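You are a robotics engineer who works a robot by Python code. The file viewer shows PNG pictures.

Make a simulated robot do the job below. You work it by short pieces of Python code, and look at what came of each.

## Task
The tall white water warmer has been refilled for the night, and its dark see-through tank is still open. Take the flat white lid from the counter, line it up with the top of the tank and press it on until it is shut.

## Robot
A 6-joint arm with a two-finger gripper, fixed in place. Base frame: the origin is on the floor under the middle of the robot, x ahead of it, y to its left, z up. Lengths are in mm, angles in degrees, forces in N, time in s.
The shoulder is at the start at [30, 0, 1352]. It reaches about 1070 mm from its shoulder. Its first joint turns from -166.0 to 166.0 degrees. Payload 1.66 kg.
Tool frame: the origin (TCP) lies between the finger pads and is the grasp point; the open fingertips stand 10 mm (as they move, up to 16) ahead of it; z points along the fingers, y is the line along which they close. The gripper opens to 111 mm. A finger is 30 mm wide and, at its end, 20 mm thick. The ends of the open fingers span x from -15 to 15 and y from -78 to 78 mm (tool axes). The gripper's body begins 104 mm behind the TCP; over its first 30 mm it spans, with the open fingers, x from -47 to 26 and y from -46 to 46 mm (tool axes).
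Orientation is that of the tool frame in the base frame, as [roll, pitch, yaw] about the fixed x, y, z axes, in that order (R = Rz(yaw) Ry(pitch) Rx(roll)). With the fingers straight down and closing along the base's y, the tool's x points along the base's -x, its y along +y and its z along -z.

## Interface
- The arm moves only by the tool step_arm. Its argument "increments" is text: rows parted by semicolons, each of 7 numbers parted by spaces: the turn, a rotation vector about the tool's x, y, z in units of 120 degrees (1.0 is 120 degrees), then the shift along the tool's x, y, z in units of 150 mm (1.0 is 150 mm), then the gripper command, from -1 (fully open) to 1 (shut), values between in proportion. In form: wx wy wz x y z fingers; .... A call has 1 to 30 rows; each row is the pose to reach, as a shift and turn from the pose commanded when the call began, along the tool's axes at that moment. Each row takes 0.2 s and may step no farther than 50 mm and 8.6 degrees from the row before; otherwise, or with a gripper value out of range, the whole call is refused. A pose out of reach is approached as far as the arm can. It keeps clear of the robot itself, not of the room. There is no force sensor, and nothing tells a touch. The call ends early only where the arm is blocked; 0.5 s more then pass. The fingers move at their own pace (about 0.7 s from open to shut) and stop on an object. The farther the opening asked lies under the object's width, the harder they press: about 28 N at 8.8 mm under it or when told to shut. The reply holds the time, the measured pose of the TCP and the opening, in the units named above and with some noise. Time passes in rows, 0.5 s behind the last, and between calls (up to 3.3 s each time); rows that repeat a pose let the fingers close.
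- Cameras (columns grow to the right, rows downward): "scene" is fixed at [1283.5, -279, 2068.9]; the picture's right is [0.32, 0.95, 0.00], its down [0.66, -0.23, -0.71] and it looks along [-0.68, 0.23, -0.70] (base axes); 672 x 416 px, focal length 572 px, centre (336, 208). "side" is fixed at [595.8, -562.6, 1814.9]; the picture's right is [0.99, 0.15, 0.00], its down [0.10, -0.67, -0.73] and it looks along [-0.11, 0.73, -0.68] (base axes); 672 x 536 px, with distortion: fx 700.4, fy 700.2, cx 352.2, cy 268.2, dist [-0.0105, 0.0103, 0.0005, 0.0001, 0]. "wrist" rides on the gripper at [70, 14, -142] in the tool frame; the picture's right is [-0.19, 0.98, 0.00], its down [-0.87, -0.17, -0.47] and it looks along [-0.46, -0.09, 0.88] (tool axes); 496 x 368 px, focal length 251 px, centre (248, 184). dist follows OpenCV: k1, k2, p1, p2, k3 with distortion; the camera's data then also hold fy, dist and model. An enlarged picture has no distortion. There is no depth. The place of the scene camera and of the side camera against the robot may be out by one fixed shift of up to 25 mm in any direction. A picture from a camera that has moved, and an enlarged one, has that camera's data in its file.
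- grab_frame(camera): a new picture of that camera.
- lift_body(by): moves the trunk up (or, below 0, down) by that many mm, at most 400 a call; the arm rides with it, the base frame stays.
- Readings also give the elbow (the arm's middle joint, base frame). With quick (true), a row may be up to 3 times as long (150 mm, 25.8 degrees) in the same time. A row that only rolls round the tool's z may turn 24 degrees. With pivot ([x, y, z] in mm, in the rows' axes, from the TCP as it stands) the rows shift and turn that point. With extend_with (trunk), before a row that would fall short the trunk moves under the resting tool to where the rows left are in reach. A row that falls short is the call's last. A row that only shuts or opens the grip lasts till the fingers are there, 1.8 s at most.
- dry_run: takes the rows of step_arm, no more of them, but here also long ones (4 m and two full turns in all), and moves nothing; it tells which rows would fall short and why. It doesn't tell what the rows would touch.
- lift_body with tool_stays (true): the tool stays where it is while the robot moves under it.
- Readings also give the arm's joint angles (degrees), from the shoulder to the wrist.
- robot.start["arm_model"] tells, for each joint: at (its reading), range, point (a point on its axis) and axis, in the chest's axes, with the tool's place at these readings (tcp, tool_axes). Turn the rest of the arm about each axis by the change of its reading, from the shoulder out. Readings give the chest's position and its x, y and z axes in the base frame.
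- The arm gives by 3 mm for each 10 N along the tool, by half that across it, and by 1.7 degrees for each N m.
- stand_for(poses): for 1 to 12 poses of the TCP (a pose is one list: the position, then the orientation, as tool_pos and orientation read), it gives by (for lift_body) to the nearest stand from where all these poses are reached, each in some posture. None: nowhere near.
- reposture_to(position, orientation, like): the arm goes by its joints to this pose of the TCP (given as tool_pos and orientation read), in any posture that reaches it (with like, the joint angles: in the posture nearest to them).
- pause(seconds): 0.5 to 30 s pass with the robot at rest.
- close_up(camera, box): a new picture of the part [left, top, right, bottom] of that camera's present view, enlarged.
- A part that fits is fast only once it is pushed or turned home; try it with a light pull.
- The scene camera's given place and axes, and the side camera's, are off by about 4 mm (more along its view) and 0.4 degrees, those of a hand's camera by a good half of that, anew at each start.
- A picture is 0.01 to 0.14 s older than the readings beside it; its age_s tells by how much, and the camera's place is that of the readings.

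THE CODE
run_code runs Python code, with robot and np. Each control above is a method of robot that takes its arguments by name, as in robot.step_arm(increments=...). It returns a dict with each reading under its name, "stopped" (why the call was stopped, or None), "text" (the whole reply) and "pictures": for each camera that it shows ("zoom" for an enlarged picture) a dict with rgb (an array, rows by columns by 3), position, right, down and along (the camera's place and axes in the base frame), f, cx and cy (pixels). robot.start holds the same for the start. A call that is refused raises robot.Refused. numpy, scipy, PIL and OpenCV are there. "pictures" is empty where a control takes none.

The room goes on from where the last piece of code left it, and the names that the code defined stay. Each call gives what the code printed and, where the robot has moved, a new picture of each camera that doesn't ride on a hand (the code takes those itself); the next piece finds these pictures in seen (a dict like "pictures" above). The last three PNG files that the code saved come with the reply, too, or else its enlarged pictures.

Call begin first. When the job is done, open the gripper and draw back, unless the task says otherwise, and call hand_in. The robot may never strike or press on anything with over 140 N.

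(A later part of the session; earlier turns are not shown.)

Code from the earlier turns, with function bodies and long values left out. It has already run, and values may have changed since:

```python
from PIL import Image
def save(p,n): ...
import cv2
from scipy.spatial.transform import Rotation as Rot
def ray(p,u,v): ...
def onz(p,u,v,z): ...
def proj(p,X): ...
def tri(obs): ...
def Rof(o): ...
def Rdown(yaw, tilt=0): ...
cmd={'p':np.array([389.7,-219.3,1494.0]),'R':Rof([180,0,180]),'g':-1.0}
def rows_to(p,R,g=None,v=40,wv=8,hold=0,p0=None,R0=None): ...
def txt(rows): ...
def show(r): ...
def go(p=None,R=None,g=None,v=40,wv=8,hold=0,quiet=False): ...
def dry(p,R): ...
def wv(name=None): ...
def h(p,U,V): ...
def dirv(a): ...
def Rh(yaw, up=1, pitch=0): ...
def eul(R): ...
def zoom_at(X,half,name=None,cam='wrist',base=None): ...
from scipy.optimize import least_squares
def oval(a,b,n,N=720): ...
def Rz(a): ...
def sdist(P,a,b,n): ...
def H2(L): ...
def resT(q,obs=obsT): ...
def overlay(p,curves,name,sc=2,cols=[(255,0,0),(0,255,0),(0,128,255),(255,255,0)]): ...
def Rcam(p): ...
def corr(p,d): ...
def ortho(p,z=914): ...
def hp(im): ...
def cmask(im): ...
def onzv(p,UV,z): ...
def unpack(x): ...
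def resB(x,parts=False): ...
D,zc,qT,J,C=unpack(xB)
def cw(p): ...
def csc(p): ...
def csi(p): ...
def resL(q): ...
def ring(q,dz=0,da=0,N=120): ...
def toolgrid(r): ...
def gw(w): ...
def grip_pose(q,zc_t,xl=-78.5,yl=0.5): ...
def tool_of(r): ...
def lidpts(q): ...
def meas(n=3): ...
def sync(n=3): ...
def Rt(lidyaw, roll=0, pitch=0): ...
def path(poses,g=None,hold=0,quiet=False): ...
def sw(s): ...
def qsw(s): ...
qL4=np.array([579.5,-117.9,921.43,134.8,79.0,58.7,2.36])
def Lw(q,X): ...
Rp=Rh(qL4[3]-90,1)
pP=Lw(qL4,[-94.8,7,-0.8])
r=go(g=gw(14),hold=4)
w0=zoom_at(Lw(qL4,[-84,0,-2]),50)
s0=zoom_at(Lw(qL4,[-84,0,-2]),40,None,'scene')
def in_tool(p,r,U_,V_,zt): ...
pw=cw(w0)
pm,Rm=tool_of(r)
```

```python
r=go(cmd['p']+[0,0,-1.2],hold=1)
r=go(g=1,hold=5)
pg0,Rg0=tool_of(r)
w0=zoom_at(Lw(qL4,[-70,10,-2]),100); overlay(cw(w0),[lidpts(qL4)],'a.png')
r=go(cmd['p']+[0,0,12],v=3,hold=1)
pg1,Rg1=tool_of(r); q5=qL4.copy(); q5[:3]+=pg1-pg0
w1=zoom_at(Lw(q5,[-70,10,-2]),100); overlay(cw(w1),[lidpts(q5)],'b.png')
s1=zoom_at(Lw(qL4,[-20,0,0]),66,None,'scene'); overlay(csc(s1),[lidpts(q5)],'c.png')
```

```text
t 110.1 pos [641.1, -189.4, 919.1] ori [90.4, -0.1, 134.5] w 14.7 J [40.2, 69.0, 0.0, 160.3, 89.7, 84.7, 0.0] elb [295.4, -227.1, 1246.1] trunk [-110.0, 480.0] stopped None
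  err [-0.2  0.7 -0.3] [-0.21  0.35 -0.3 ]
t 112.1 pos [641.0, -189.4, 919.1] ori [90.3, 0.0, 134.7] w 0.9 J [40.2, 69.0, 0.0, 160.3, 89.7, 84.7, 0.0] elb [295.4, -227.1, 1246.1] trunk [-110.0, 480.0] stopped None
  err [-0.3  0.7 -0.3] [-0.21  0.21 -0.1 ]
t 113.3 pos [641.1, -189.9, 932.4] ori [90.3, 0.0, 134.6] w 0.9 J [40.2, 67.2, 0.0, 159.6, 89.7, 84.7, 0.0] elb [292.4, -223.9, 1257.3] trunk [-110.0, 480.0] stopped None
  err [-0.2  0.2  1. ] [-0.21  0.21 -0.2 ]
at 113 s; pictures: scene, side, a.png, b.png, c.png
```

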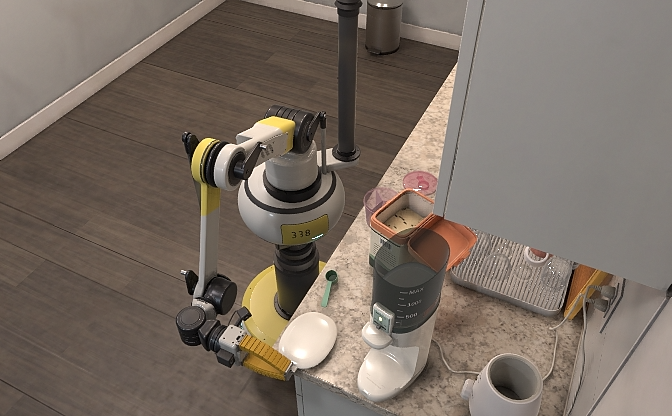

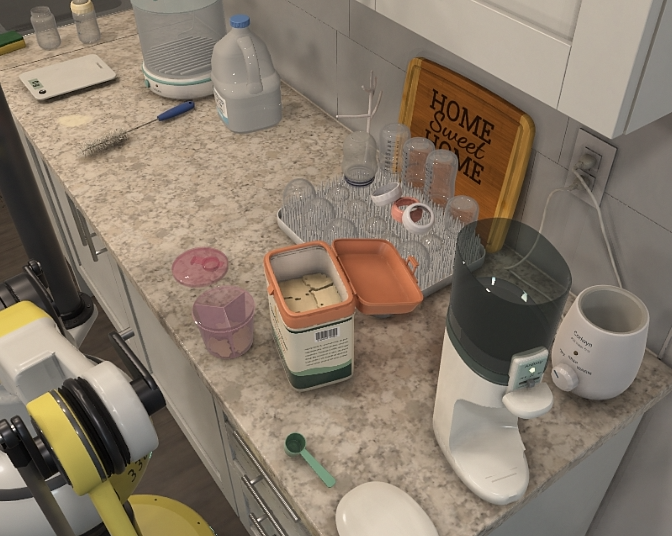

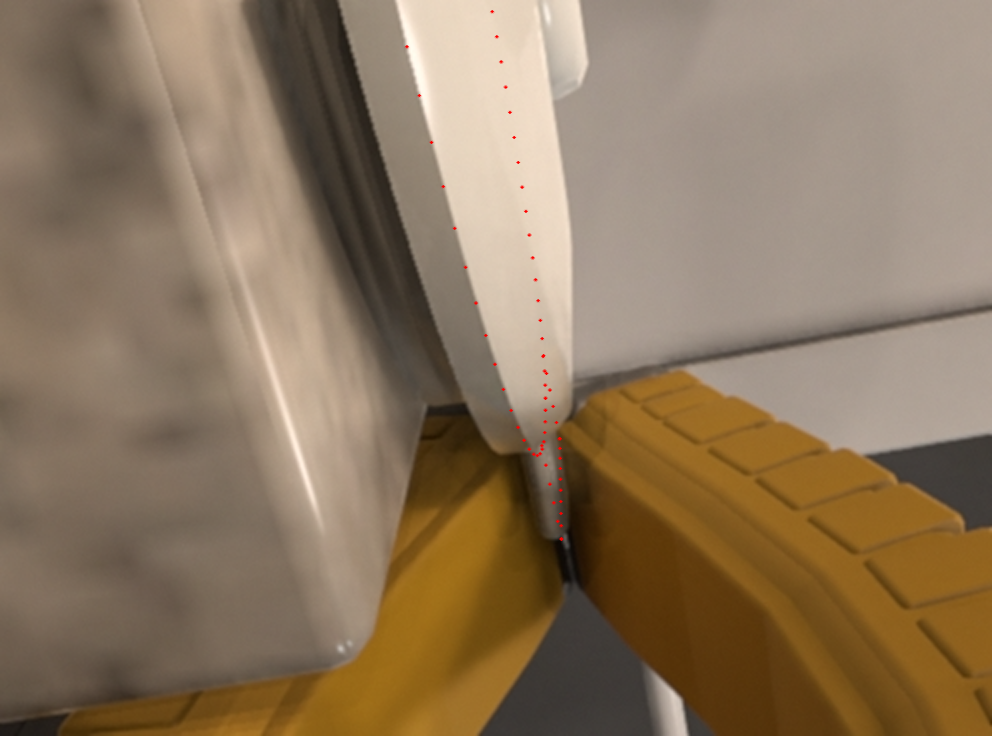

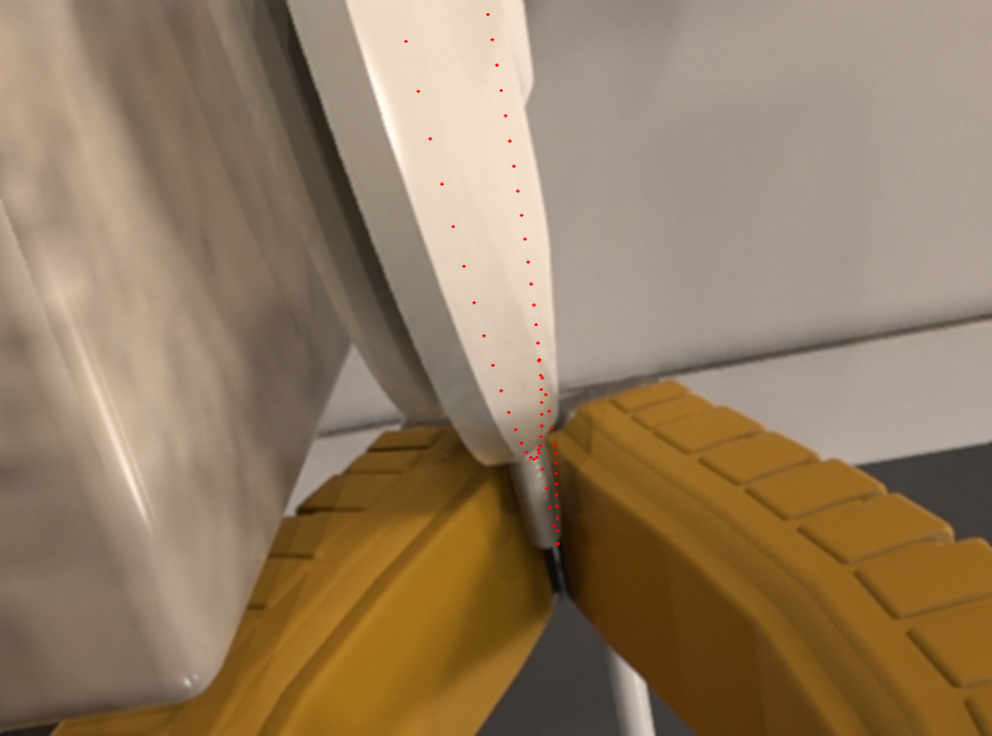

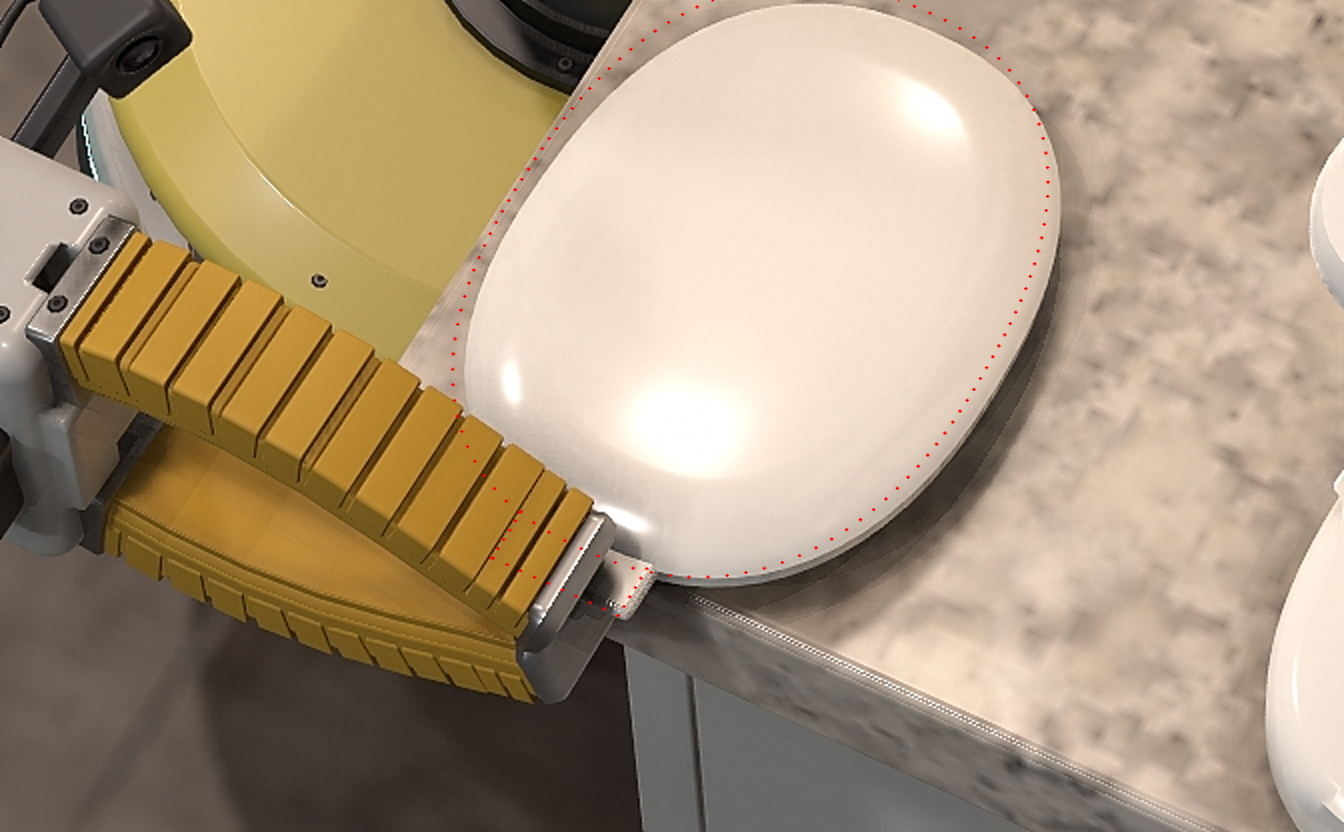

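```python
r=go(cmd['p']+[0,0,15],v=3,hold=1)
pg1,Rg1=tool_of(r); q5=qL4.copy(); q5[:3]+=pg1-pg0
def droop_pts(q,deg,roll=0):
    P=(lidpts(q)-q[:3])@Rz(q[3]); piv=np.array([-84,0,-1])
    return Lw(q,(P-piv)@Rot.from_euler('xy',[roll,deg],degrees=True).as_matrix().T+piv)
w1=zoom_at(Lw(q5,[-70,10,-2]),100); overlay(cw(w1),[droop_pts(q5,d) for d in(0,5,10)],'a.png')
r=robot.pause(seconds=2); show(r)
w2=zoom_at(Lw(q5,[-70,10,-2]),100); overlay(cw(w2),[droop_pts(q5,d) for d in(0,5,10)],'b.png')
s1=zoom_at(Lw(q5,[-10,0,0]),66,None,'scene'); overlay(csc(s1),[droop_pts(q5,d) for d in(0,5,10)],'c.png')
```

```text
t 114.8 pos [641.7, -189.6, 946.7] ori [90.3, 0.0, 134.6] w 0.9 J [40.1, 65.2, 0.0, 158.6, 89.7, 84.7, 0.0] elb [287.3, -218.6, 1271.1] trunk [-110.0, 480.0] stopped None
  err [0.4 0.5 0.3] [-0.21  0.21 -0.2 ]
t 116.8 pos [641.7, -189.7, 946.6] ori [90.3, 0.0, 134.6] w 0.9 J [40.1, 65.2, 0.0, 158.6, 89.7, 84.7, 0.0] elb [290.8, -218.3, 1271.0] trunk [-110.0, 480.0] stopped None
at 117 s; pictures: scene, side, a.png, b.png, c.png
```

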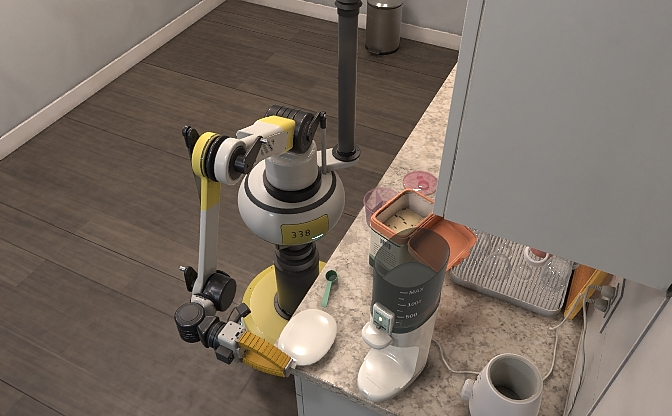

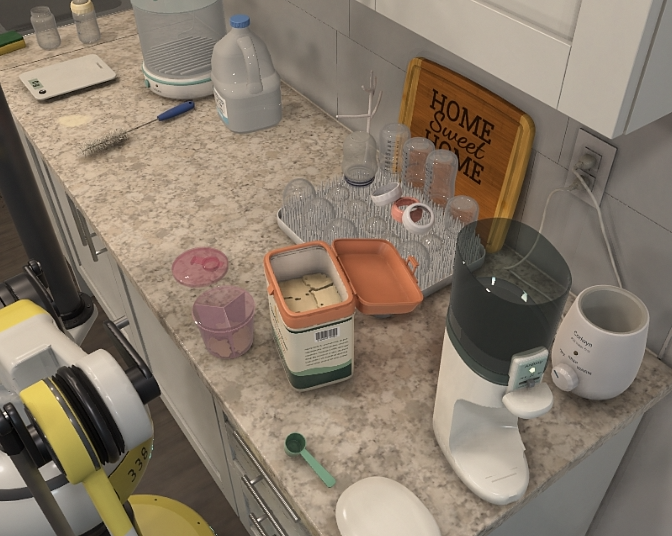

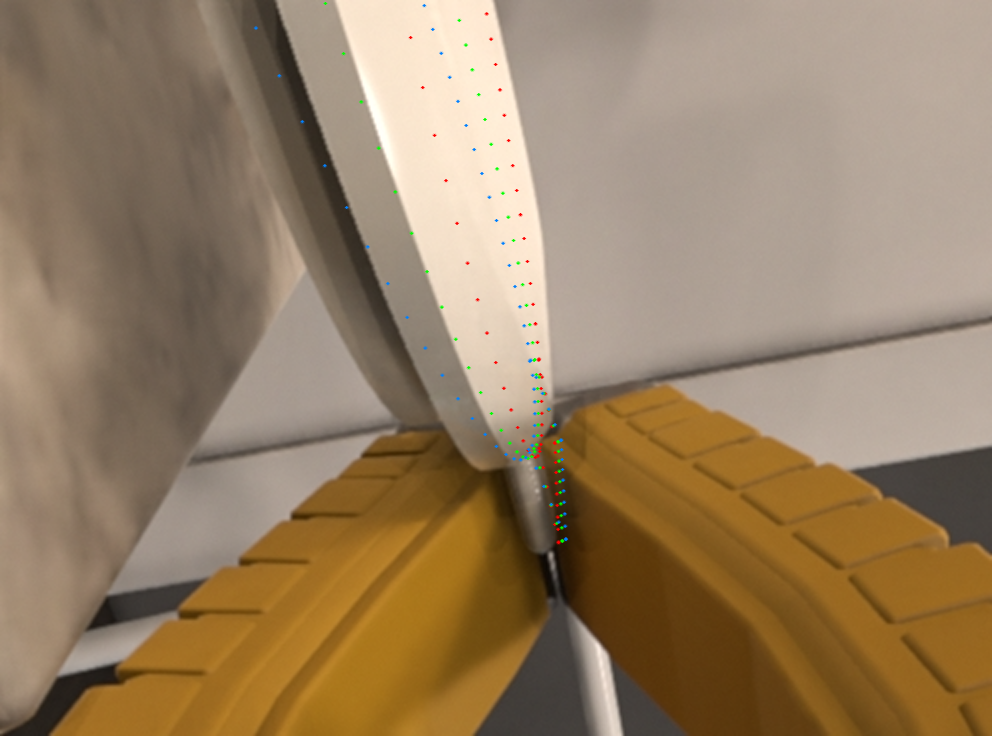

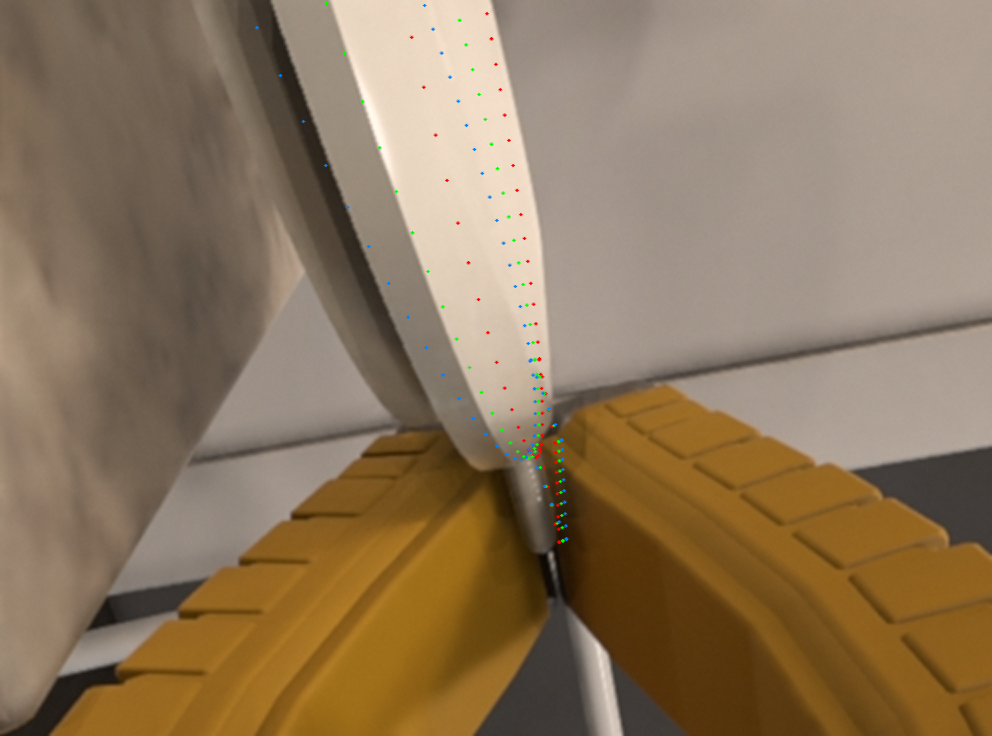

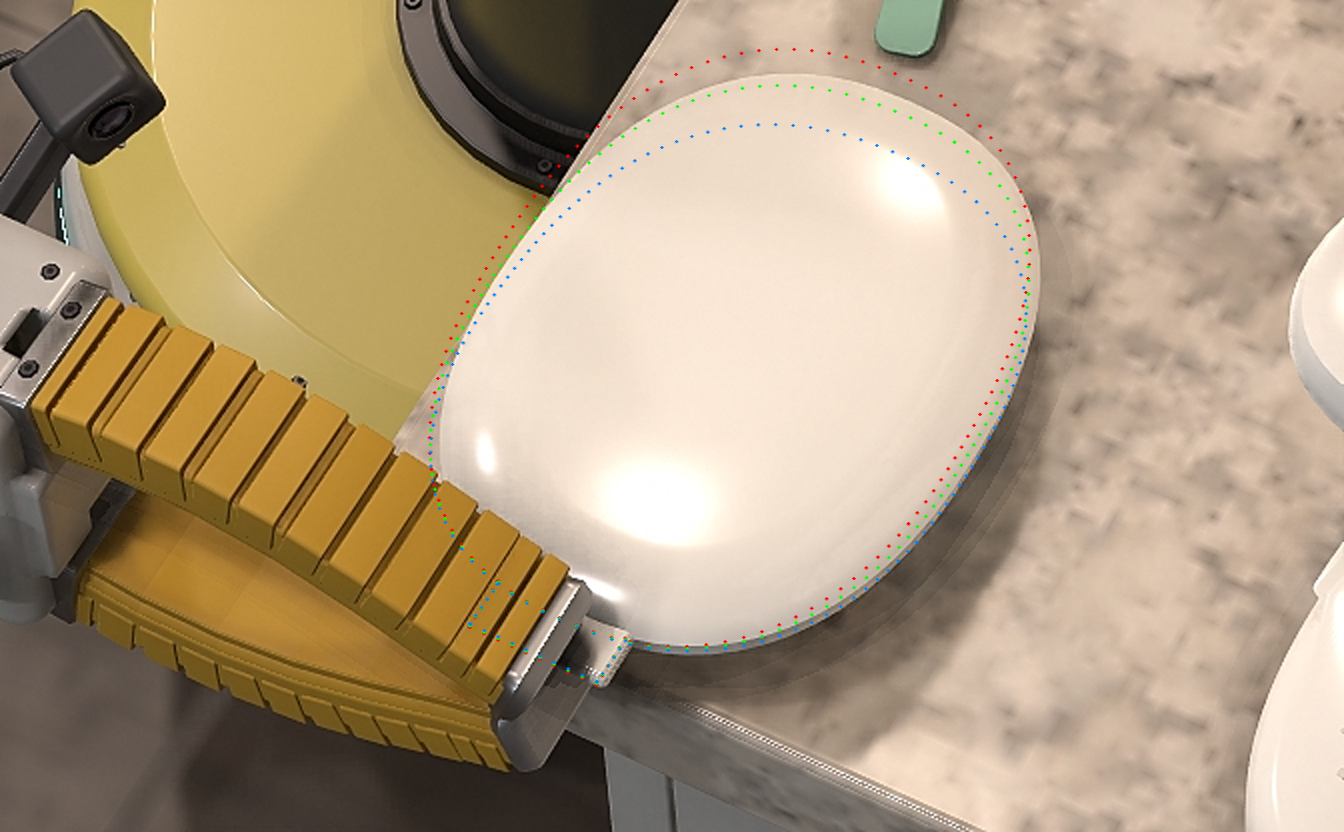

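```python
def rot_about(p,R,axis_tool,deg,piv):
    R2=R@Rot.from_rotvec(np.radians(deg)*np.array(axis_tool,float)).as_matrix()
    return p+R@piv-R2@piv,R2
p_,R_=rot_about(cmd['p'],cmd['R'],[0,0,1],3.5,np.array([9,0,7.]))
r=go(p_,R_,wv=1.2,hold=1)
BOX=[148,0,348,148]
def wz(box=BOX): return robot.close_up(camera='wrist',box=box)['pictures']['zoom']
a1=wz(); r=robot.pause(seconds=5); show(r); a2=wz()
Image.fromarray(np.hstack([a1['rgb'],a2['rgb'],np.clip(128+3*(a2['rgb'].astype(int)-a1['rgb']),0,255).astype('u1')])).save('a.png')
wx=wv('b.png')
```

```text
t 117.8 pos [641.8, -189.7, 946.2] ori [90.2, -3.2, 134.6] w 0.9 J [40.1, 65.3, 0.0, 158.6, 89.8, 84.7, 3.2] elb [290.8, -218.3, 1271.0] trunk [-110.0, 480.0] stopped None
  err [0.5 0.4 0.3] [-0.35 -0.07 -0.19]
t 122.8 pos [641.9, -189.7, 946.2] ori [90.3, -3.2, 134.5] w 0.9 J [40.1, 65.3, 0.0, 158.6, 89.8, 84.7, 3.2] elb [290.8, -218.3, 1271.0] trunk [-110.0, 480.0] stopped None
at 123 s; pictures: scene, side, a.png, b.png
```

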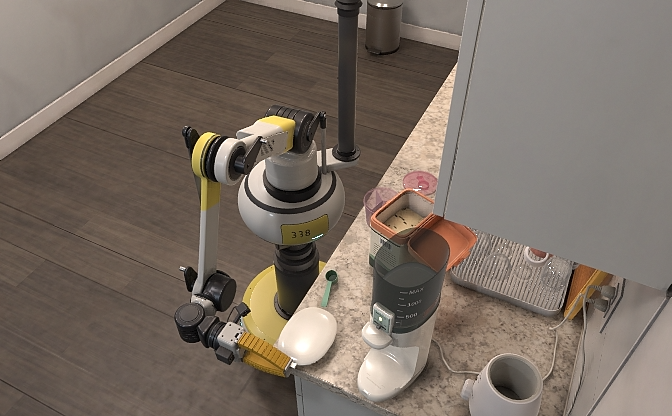

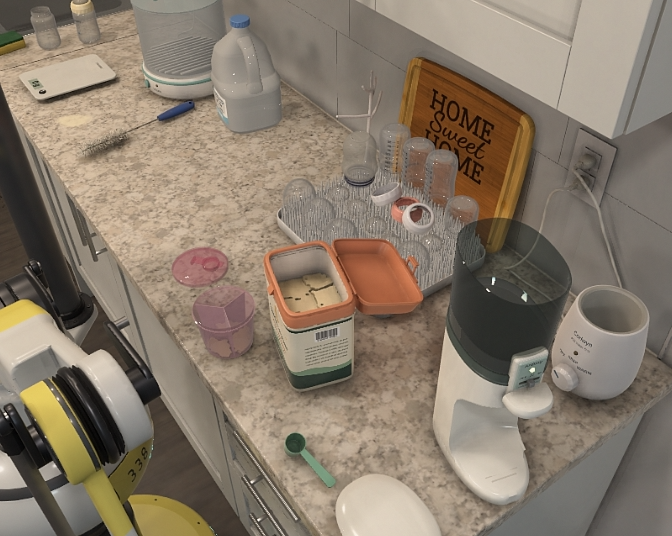

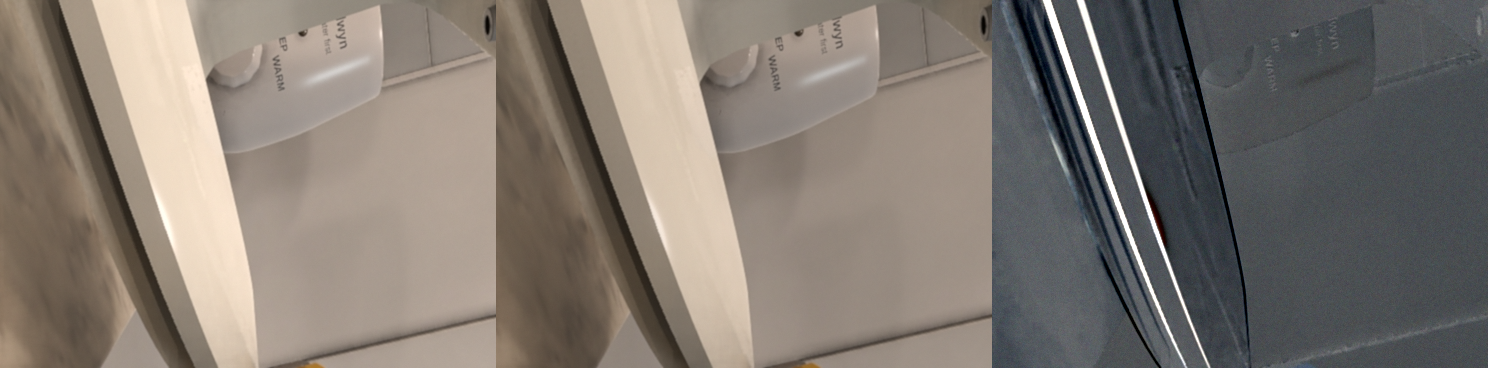

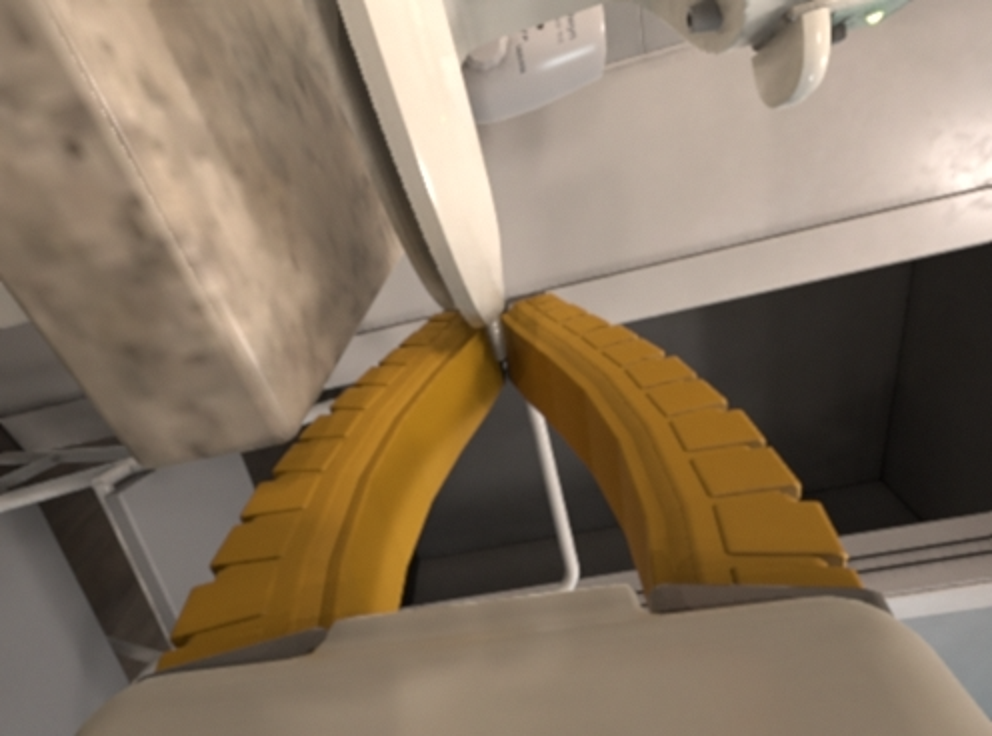

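```python
piv=np.array([-84,0,-1.])
Rd=Rot.from_euler('y',3.7,degrees=True).as_matrix()
Rl0=Rz(qL4[3])@Rd; pl0=Lw(qL4,piv-Rd@piv)
relR=Rg0.T@Rl0; relp=Rg0.T@(pl0-pg0); print(relp)
def tool_for(pl,Rl):
    R=Rl@relR.T; return pl-R@relp,R
seat=qT[:3]+[0,0,4.0]
pH,RH=tool_for(seat+[0,0,30],Rz(qT[3])); print(pH,eul(RH))
def mj(s): s=np.clip(s,0,1); return s**3*(10-15*s+6*s*s)
p0,R0=cmd['p'].copy(),cmd['R'].copy(); rv=Rot.from_matrix(R0.T@RH).as_rotvec()
poses=[]
for i in range(1,27):
    a=mj(i/17);b=mj((i-14)/12)
    p=np.r_[p0[:2]+(pH[:2]-p0[:2])*b,p0[2]+(pH[2]-p0[2])*a]; poses.append((p,R0@Rot.from_rotvec(rv*b).as_matrix()))
rows=[np.r_[Rot.from_matrix(R0.T@R).as_rotvec(degrees=True)/120,R0.T@(p-p0)/150,1] for p,R in poses]
t=robot.dry_run(increments=txt(rows))['text']; print(t)
if 'every row' in t:
    r=path(poses)
    rH=r
    sH=zoom_at(seat+[0,0,15],80,'a.png','scene'); dH=zoom_at(seat+[0,0,15],110,'b.png','side'); wHv=wv('c.png'); wHz=wz()
```

```text
[93.97038102 -3.0583098   6.59485016]
[ 734.34555081  -25.41639216 1309.60426864] [np.float64(90.30646670660671), np.float64(-3.6999943567324514), np.float64(119.4907864658073)]
every row is in reach
t 128.3 pos [734.1, -24.7, 1309.9] ori [90.4, -3.5, 119.2] w 0.9 J [16.8, 15.9, 0.0, 117.8, 89.5, 46.0, 3.7] elb [126.6, -28.3, 1474.0] trunk [-110.0, 480.0] stopped None
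  err [-0.2  0.7  0.3] [-0.22 -0.02 -0.28]
at 128 s; pictures: scene, side, a.png, b.png, c.png
```

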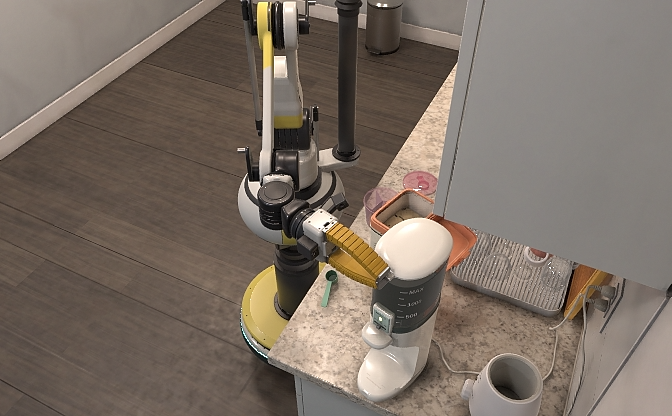

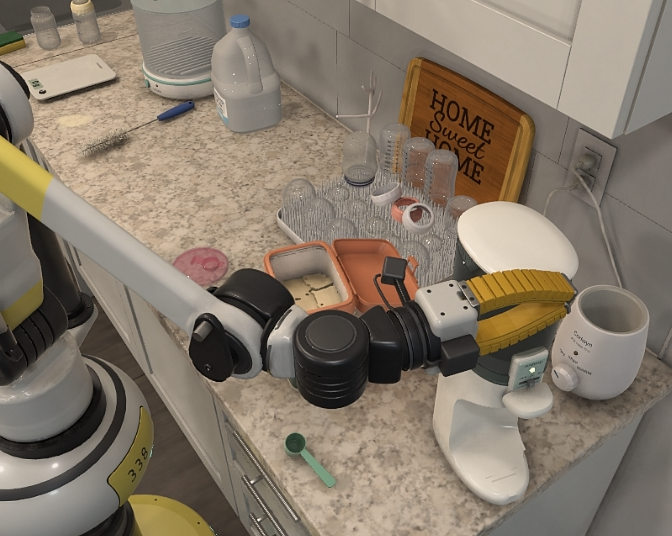

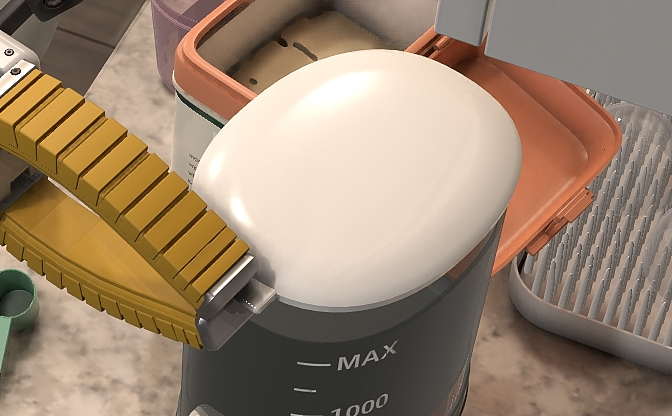

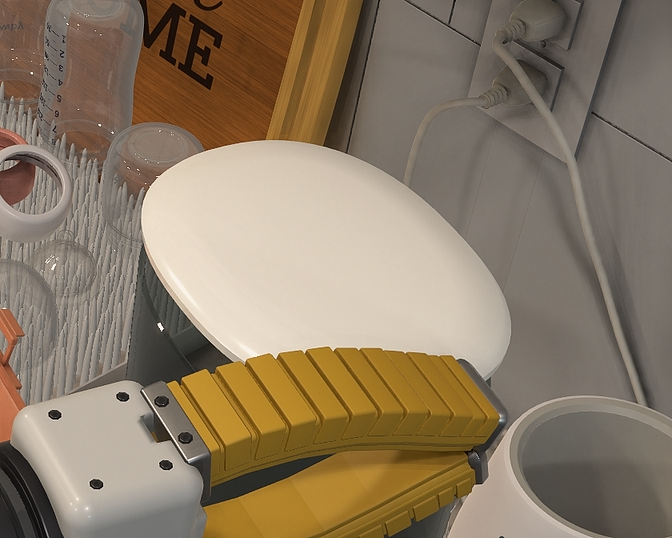

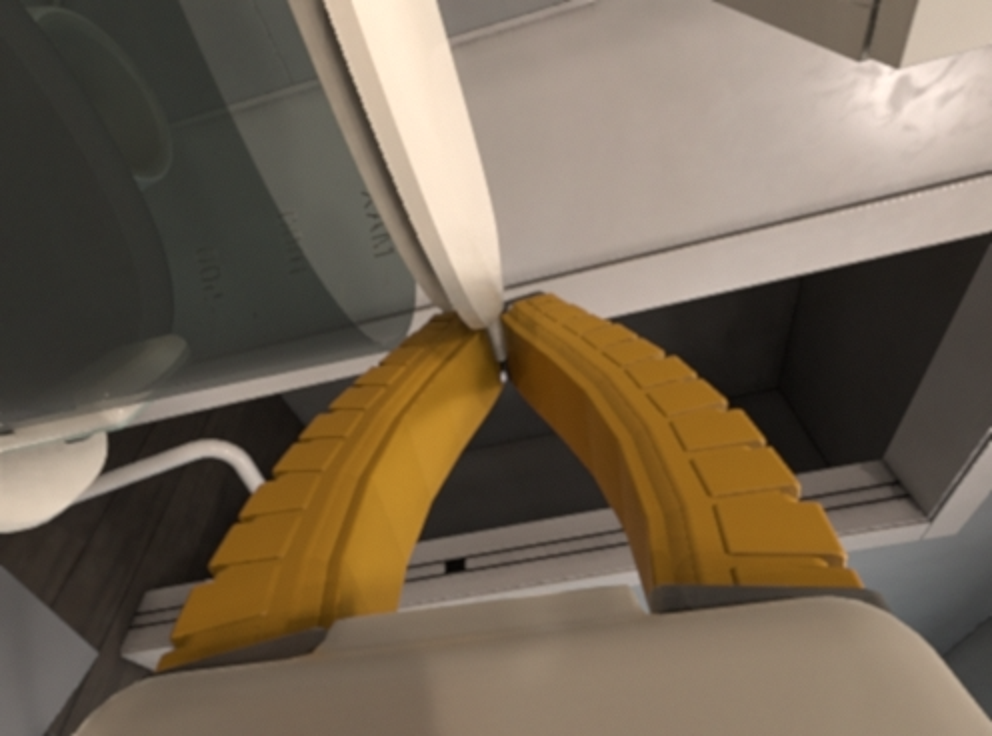

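```python
LA,LB,LN=79.0,58.7,2.36
def lidcurve(pl,Rl,dz=0,da=0,N=120): return (oval(LA+da,LB+da,LN,N)+[0,0,dz])@Rl.T+pl
def lid_of(r):
    pm,Rm=tool_of(r); return pm+Rm@relp,Rm@relR
plH,RlH=lid_of(rH); print(plH,eul(RlH))
wHz2=wz([100,0,348,184])
rimc=ring(qT)
for p,n in((csc(sH),'a.png'),(csi(dH),'b.png'),(cw(wHz2),'c.png')):
    overlay(p,[lidcurve(plH,RlH),lidcurve(plH,RlH,-4),rimc],n)
```

```text
[ 693.98670829   60.54811541 1312.53826898] [np.float64(0.09370903798025404), np.float64(0.19982585022830274), np.float64(119.30624529376509)]
at 128 s; pictures: a.png, b.png, c.png
```

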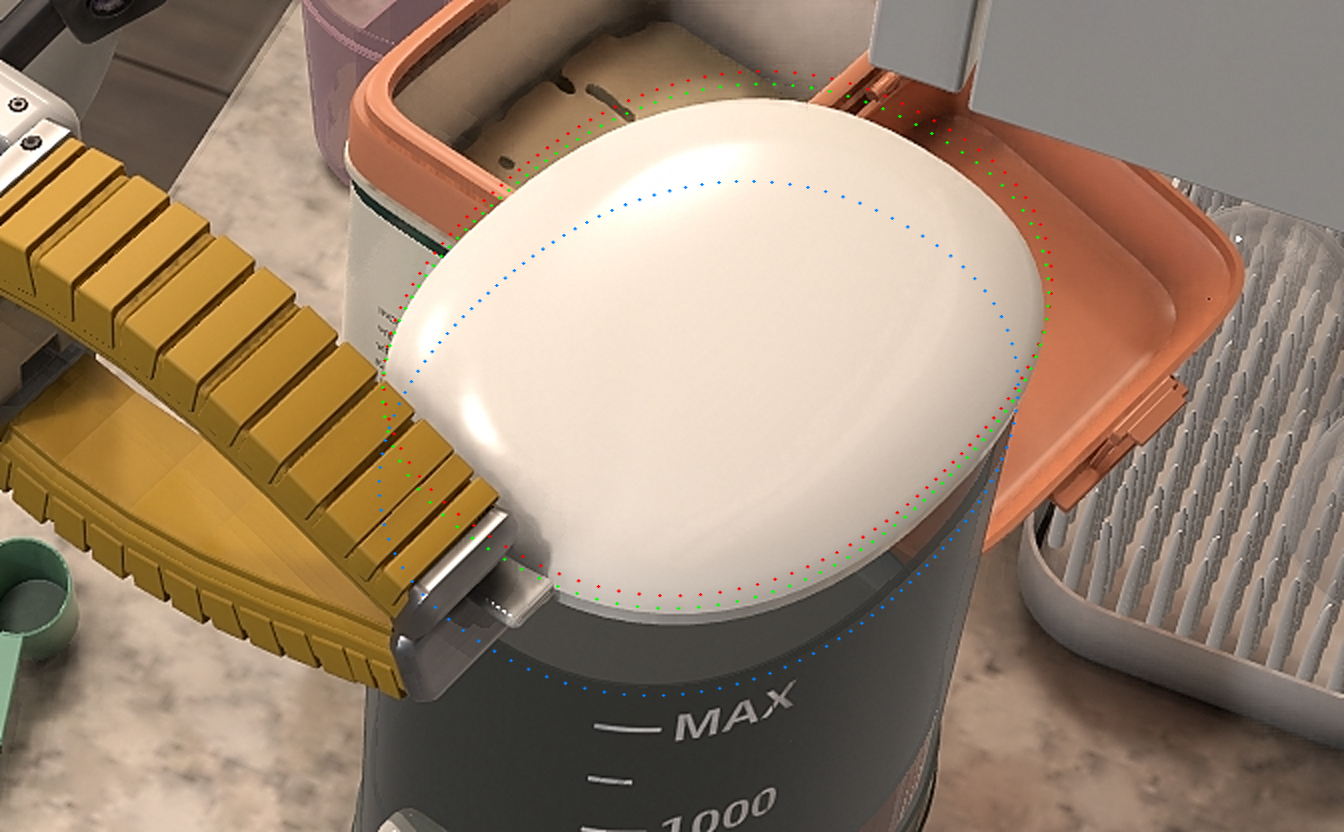

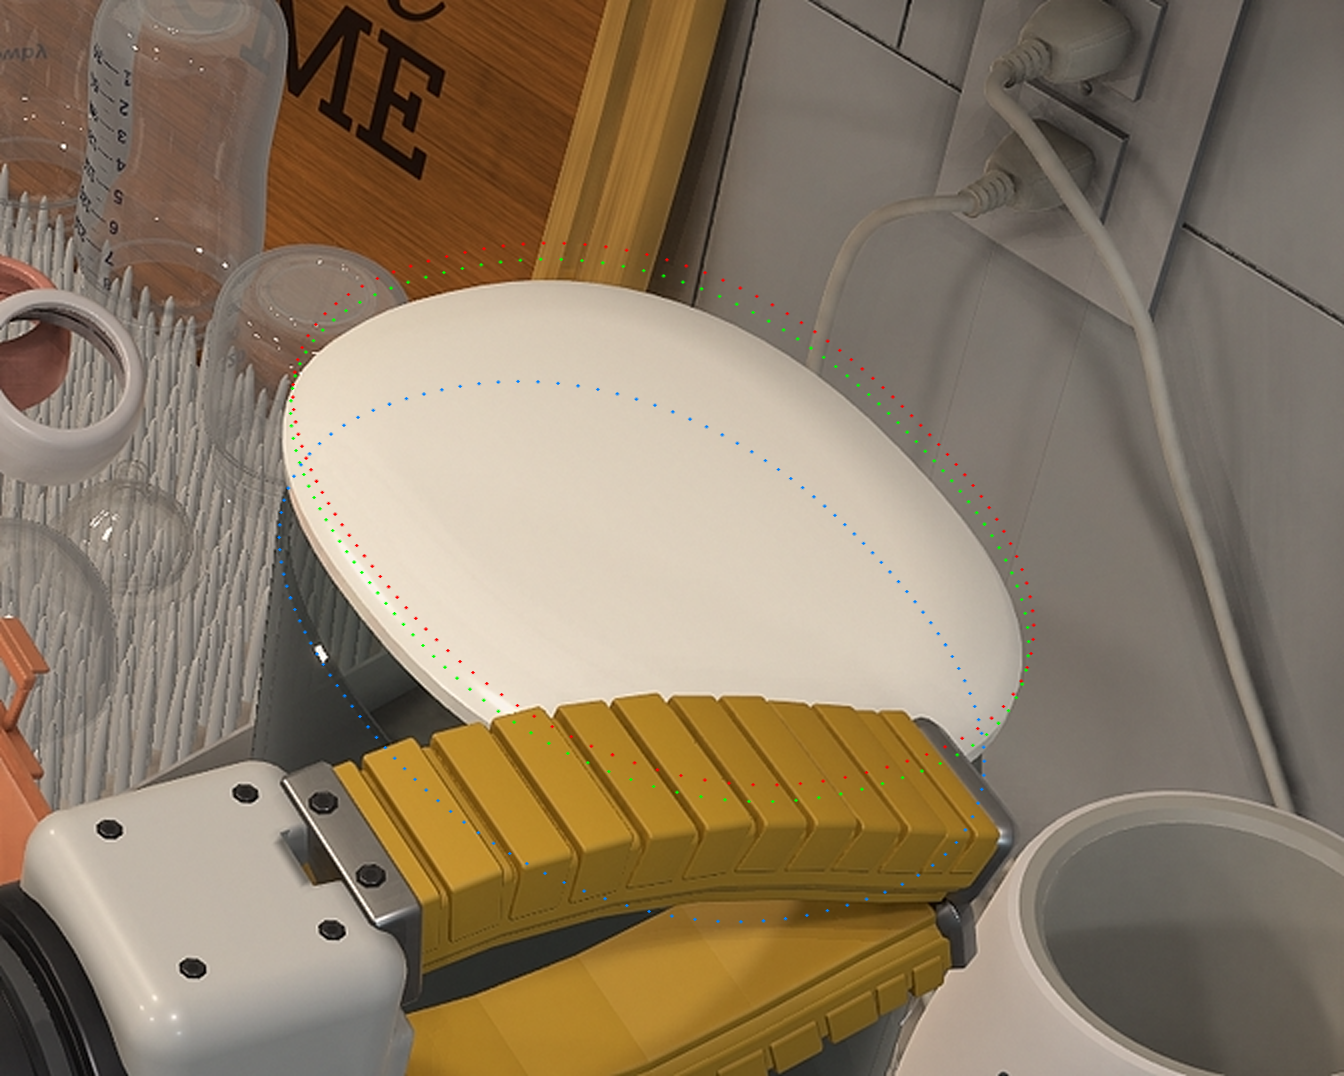

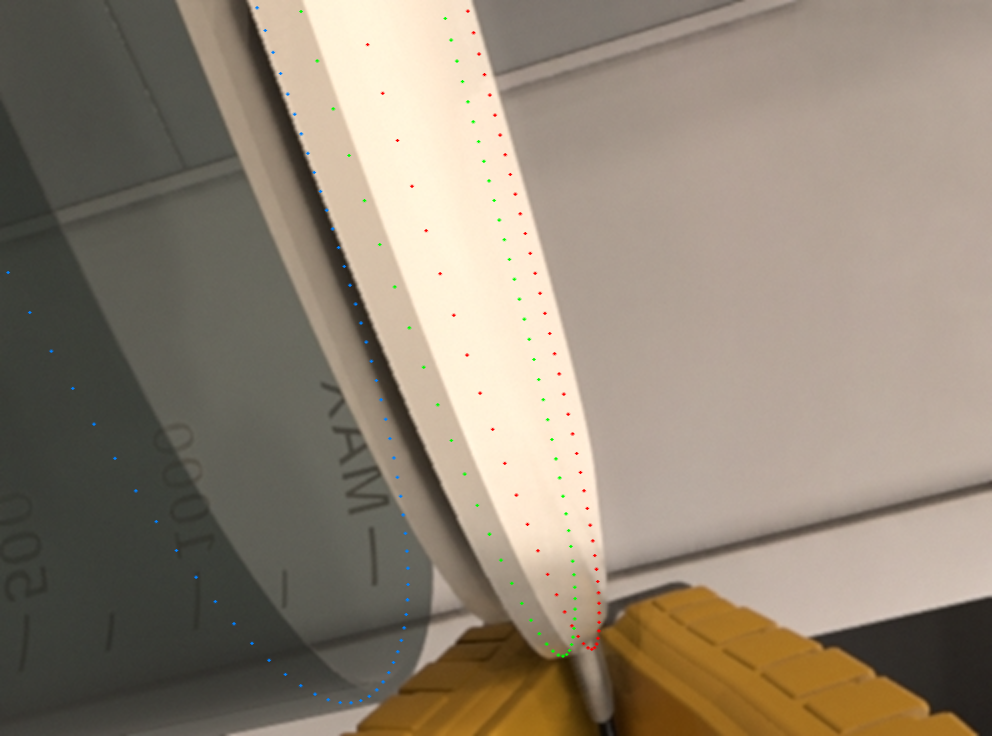

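```python
from scipy.ndimage import map_coordinates
RINGS=[(-4,0),(0,0),(4.2,-3.6),(8,-26)]
def lidhull(p,pl,Rl):
    P=np.vstack([lidcurve(pl,Rl,dz,da,180) for dz,da in RINGS]); uv=proj(p,P)
    return uv[cv2.convexHull(uv.astype('f4'),returnPoints=False)[:,0]]
def polydist(poly,pts,closed=True):
    A=poly;B=np.roll(poly,-1,0)
    if not closed: A,B=A[:-1],B[:-1]
    d=B-A; t=np.clip(((pts[:,None]-A)*d).sum(-1)/(d*d).sum(-1),0,1); C=A+t[...,None]*d; Dv=pts[:,None]-C; n=np.linalg.norm(Dv,axis=-1); i=n.argmin(1); k=np.arange(len(pts))
    return n[k,i]*np.sign(d[i,0]*Dv[k,i,1]-d[i,1]*Dv[k,i,0])
def edges(p,poly,sr,step=3):
    im=p['rgb'].astype(float); g=im[...,2]; c=poly.mean(0); out=[]
    for i in range(0,len(poly),step):
        t=poly[(i+1)%len(poly)]-poly[i-1]; n=np.array([t[1],-t[0]])/np.linalg.norm(t)
        if n@(poly[i]-c)<0: n=-n
        s_=np.arange(-sr,sr+.1,.25); X=poly[i]+s_[:,None]*n
        if X.min()<2 or X[:,0].max()>im.shape[1]-3 or X[:,1].max()>im.shape[0]-3: continue
        v=map_coordinates(g,[X[:,1],X[:,0]],order=1); rr=map_coordinates(im[...,0],[X[:,1],X[:,0]],order=1); gg=map_coordinates(im[...,1],[X[:,1],X[:,0]],order=1)
        if ((v<0.35*rr)&(gg>0.62*rr)&(rr>80)).any(): continue
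        gr=np.log(v[:-6]+5)-np.log(v[6:]+5); k=gr.argmax()
        if gr[k]<0.2 or k in(0,len(gr)-1): continue
        out.append(X[k+3])
    return np.array(out)
def mmpp(p,X): return ((X-p['position'])@p['along'])/p['f']
def pose_of(x,pl,Rl): return pl+Rl@x[:3],Rl@Rot.from_rotvec(np.radians(x[3:6])).as_matrix()
def fitlid(ps,pl,Rl,extra=None,nx=0,srs=(18,7,3,3)):
    x=np.zeros(6+nx)
    for sr in srs:
        E=[edges(p,lidhull(p,*pose_of(x,pl,Rl)),sr) for p in ps]
        def f(x):
            a,b=pose_of(x,pl,Rl); o=[polydist(lidhull(p,a,b),e)*mmpp(p,pl)/0.5 for p,e in zip(ps,E)]
            o.append(x[:6]/[10,10,10,5,5,5])
            if extra: o.append(extra(x,a,b))
            return np.concatenate(o)
        s=least_squares(f,x,loss='soft_l1' if sr>5 else 'cauchy',diff_step=1e-3,x_scale=1); x=s.x
    return x,E,s
# wrist picks (2x px)
W_bot=np.array(H2([(250,5),(290,112),(331,222),(372,330),(416,430),(460,520),(500,596),(525,636)]))
W_top=np.array(H2([(305,5),(338,105),(372,205),(410,310),(448,410),(485,500),(522,572)]))
W_rim_near=np.array(H2([(2,100),(60,215),(120,330),(185,450),(240,545),(290,620),(330,662)]))
W_rim_far=np.array(H2([(433,565),(430,610),(417,655),(400,683)]))
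def near_half(p,C):
    uv=proj(p,C); d=(C-p['position'])@p['along']; return uv
def ringres(p,C,pts,near,pl):
    # distance of picks to the near (or far) part of a ring
    c=C.mean(0); v=p['position']-c; v[2]=0; T=np.roll(C,-1,0)-C; N=np.c_[T[:,1],-T[:,0]]
    m=((p['position'][:2]-C[:,:2])*N).sum(1)>0
    if not near: m=~m
    k=np.where(m&~np.roll(m,1))[0][0]; C2=np.roll(C,-k,0)[:m.sum()]
    return polydist(proj(p,C2),pts,False)*mmpp(p,C2.mean(0))
def extraH(x,a,b):
    p=dict(cw(wHz2)); p['position']=p['position']+x[6:9]
    return np.concatenate([ringres(p,lidcurve(a,b,-4,0,180),W_bot,True,a)/.3,ringres(p,lidcurve(a,b,0,0,180),W_top,True,a)/.3,
       ringres(p,ring(qT,0,-qT[7],180),W_rim_near,True,a)/.3,ringres(p,ring(qT,0,0,180),W_rim_far,False,a)/.3,x[6:9]/3])
psH=[csc(sH),csi(dH)]
for ex,nx in((None,0),(extraH,3)):
    x,E,s=fitlid(psH,plH,RlH,ex,nx); a,b=pose_of(x,plH,RlH)
    print(np.round(x,2),'rel tank',np.round((a-seat)@Rz(qT[3]),2),np.round(Rot.from_matrix(Rz(qT[3]).T@b).as_rotvec(degrees=True),2),[len(e) for e in E],np.round(np.sqrt(np.diag(np.linalg.inv(s.jac.T@s.jac))),2))
print(np.round(extraH(x,a,b)*.3,1))
pwc=dict(cw(wHz2)); pwc['position']=pwc['position']+x[6:9]
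for p,n in((csc(sH),'a.png'),(csi(dH),'b.png'),(pwc,'c.png')):
    overlay(p,[lidcurve(a,b),lidcurve(a,b,-4),rimc],n)
```

```text
[ 0.46  0.64 -8.09  0.34  1.83  0.17] rel tank [ 1.15  0.04 21.87] [ 0.44  2.03 -0.11] [49, 41] [0.22 0.11 0.16 0.2  0.18 0.29]
[ 0.46  0.63 -8.14  0.29  1.76  0.2  -4.78 -1.16 -3.18] rel tank [ 1.15  0.03 21.81] [ 0.39  1.96 -0.08] [49, 41] [0.21 0.11 0.15 0.19 0.17 0.3  1.83 0.34 0.61]
[-0.2 -0.2 -0.   0.2  0.  -0.2 -0.2 -0.1 -0.2 -0.   0.2  0.3  0.4  0.4  0.1  0.3 -0.1 -0.3 -0.2  0.1  0.5  0.6  0.4  0.1 -0.2 -0.  -0.5 -0.1 -0.3]
at 128 s; pictures: a.png, b.png, c.png
```

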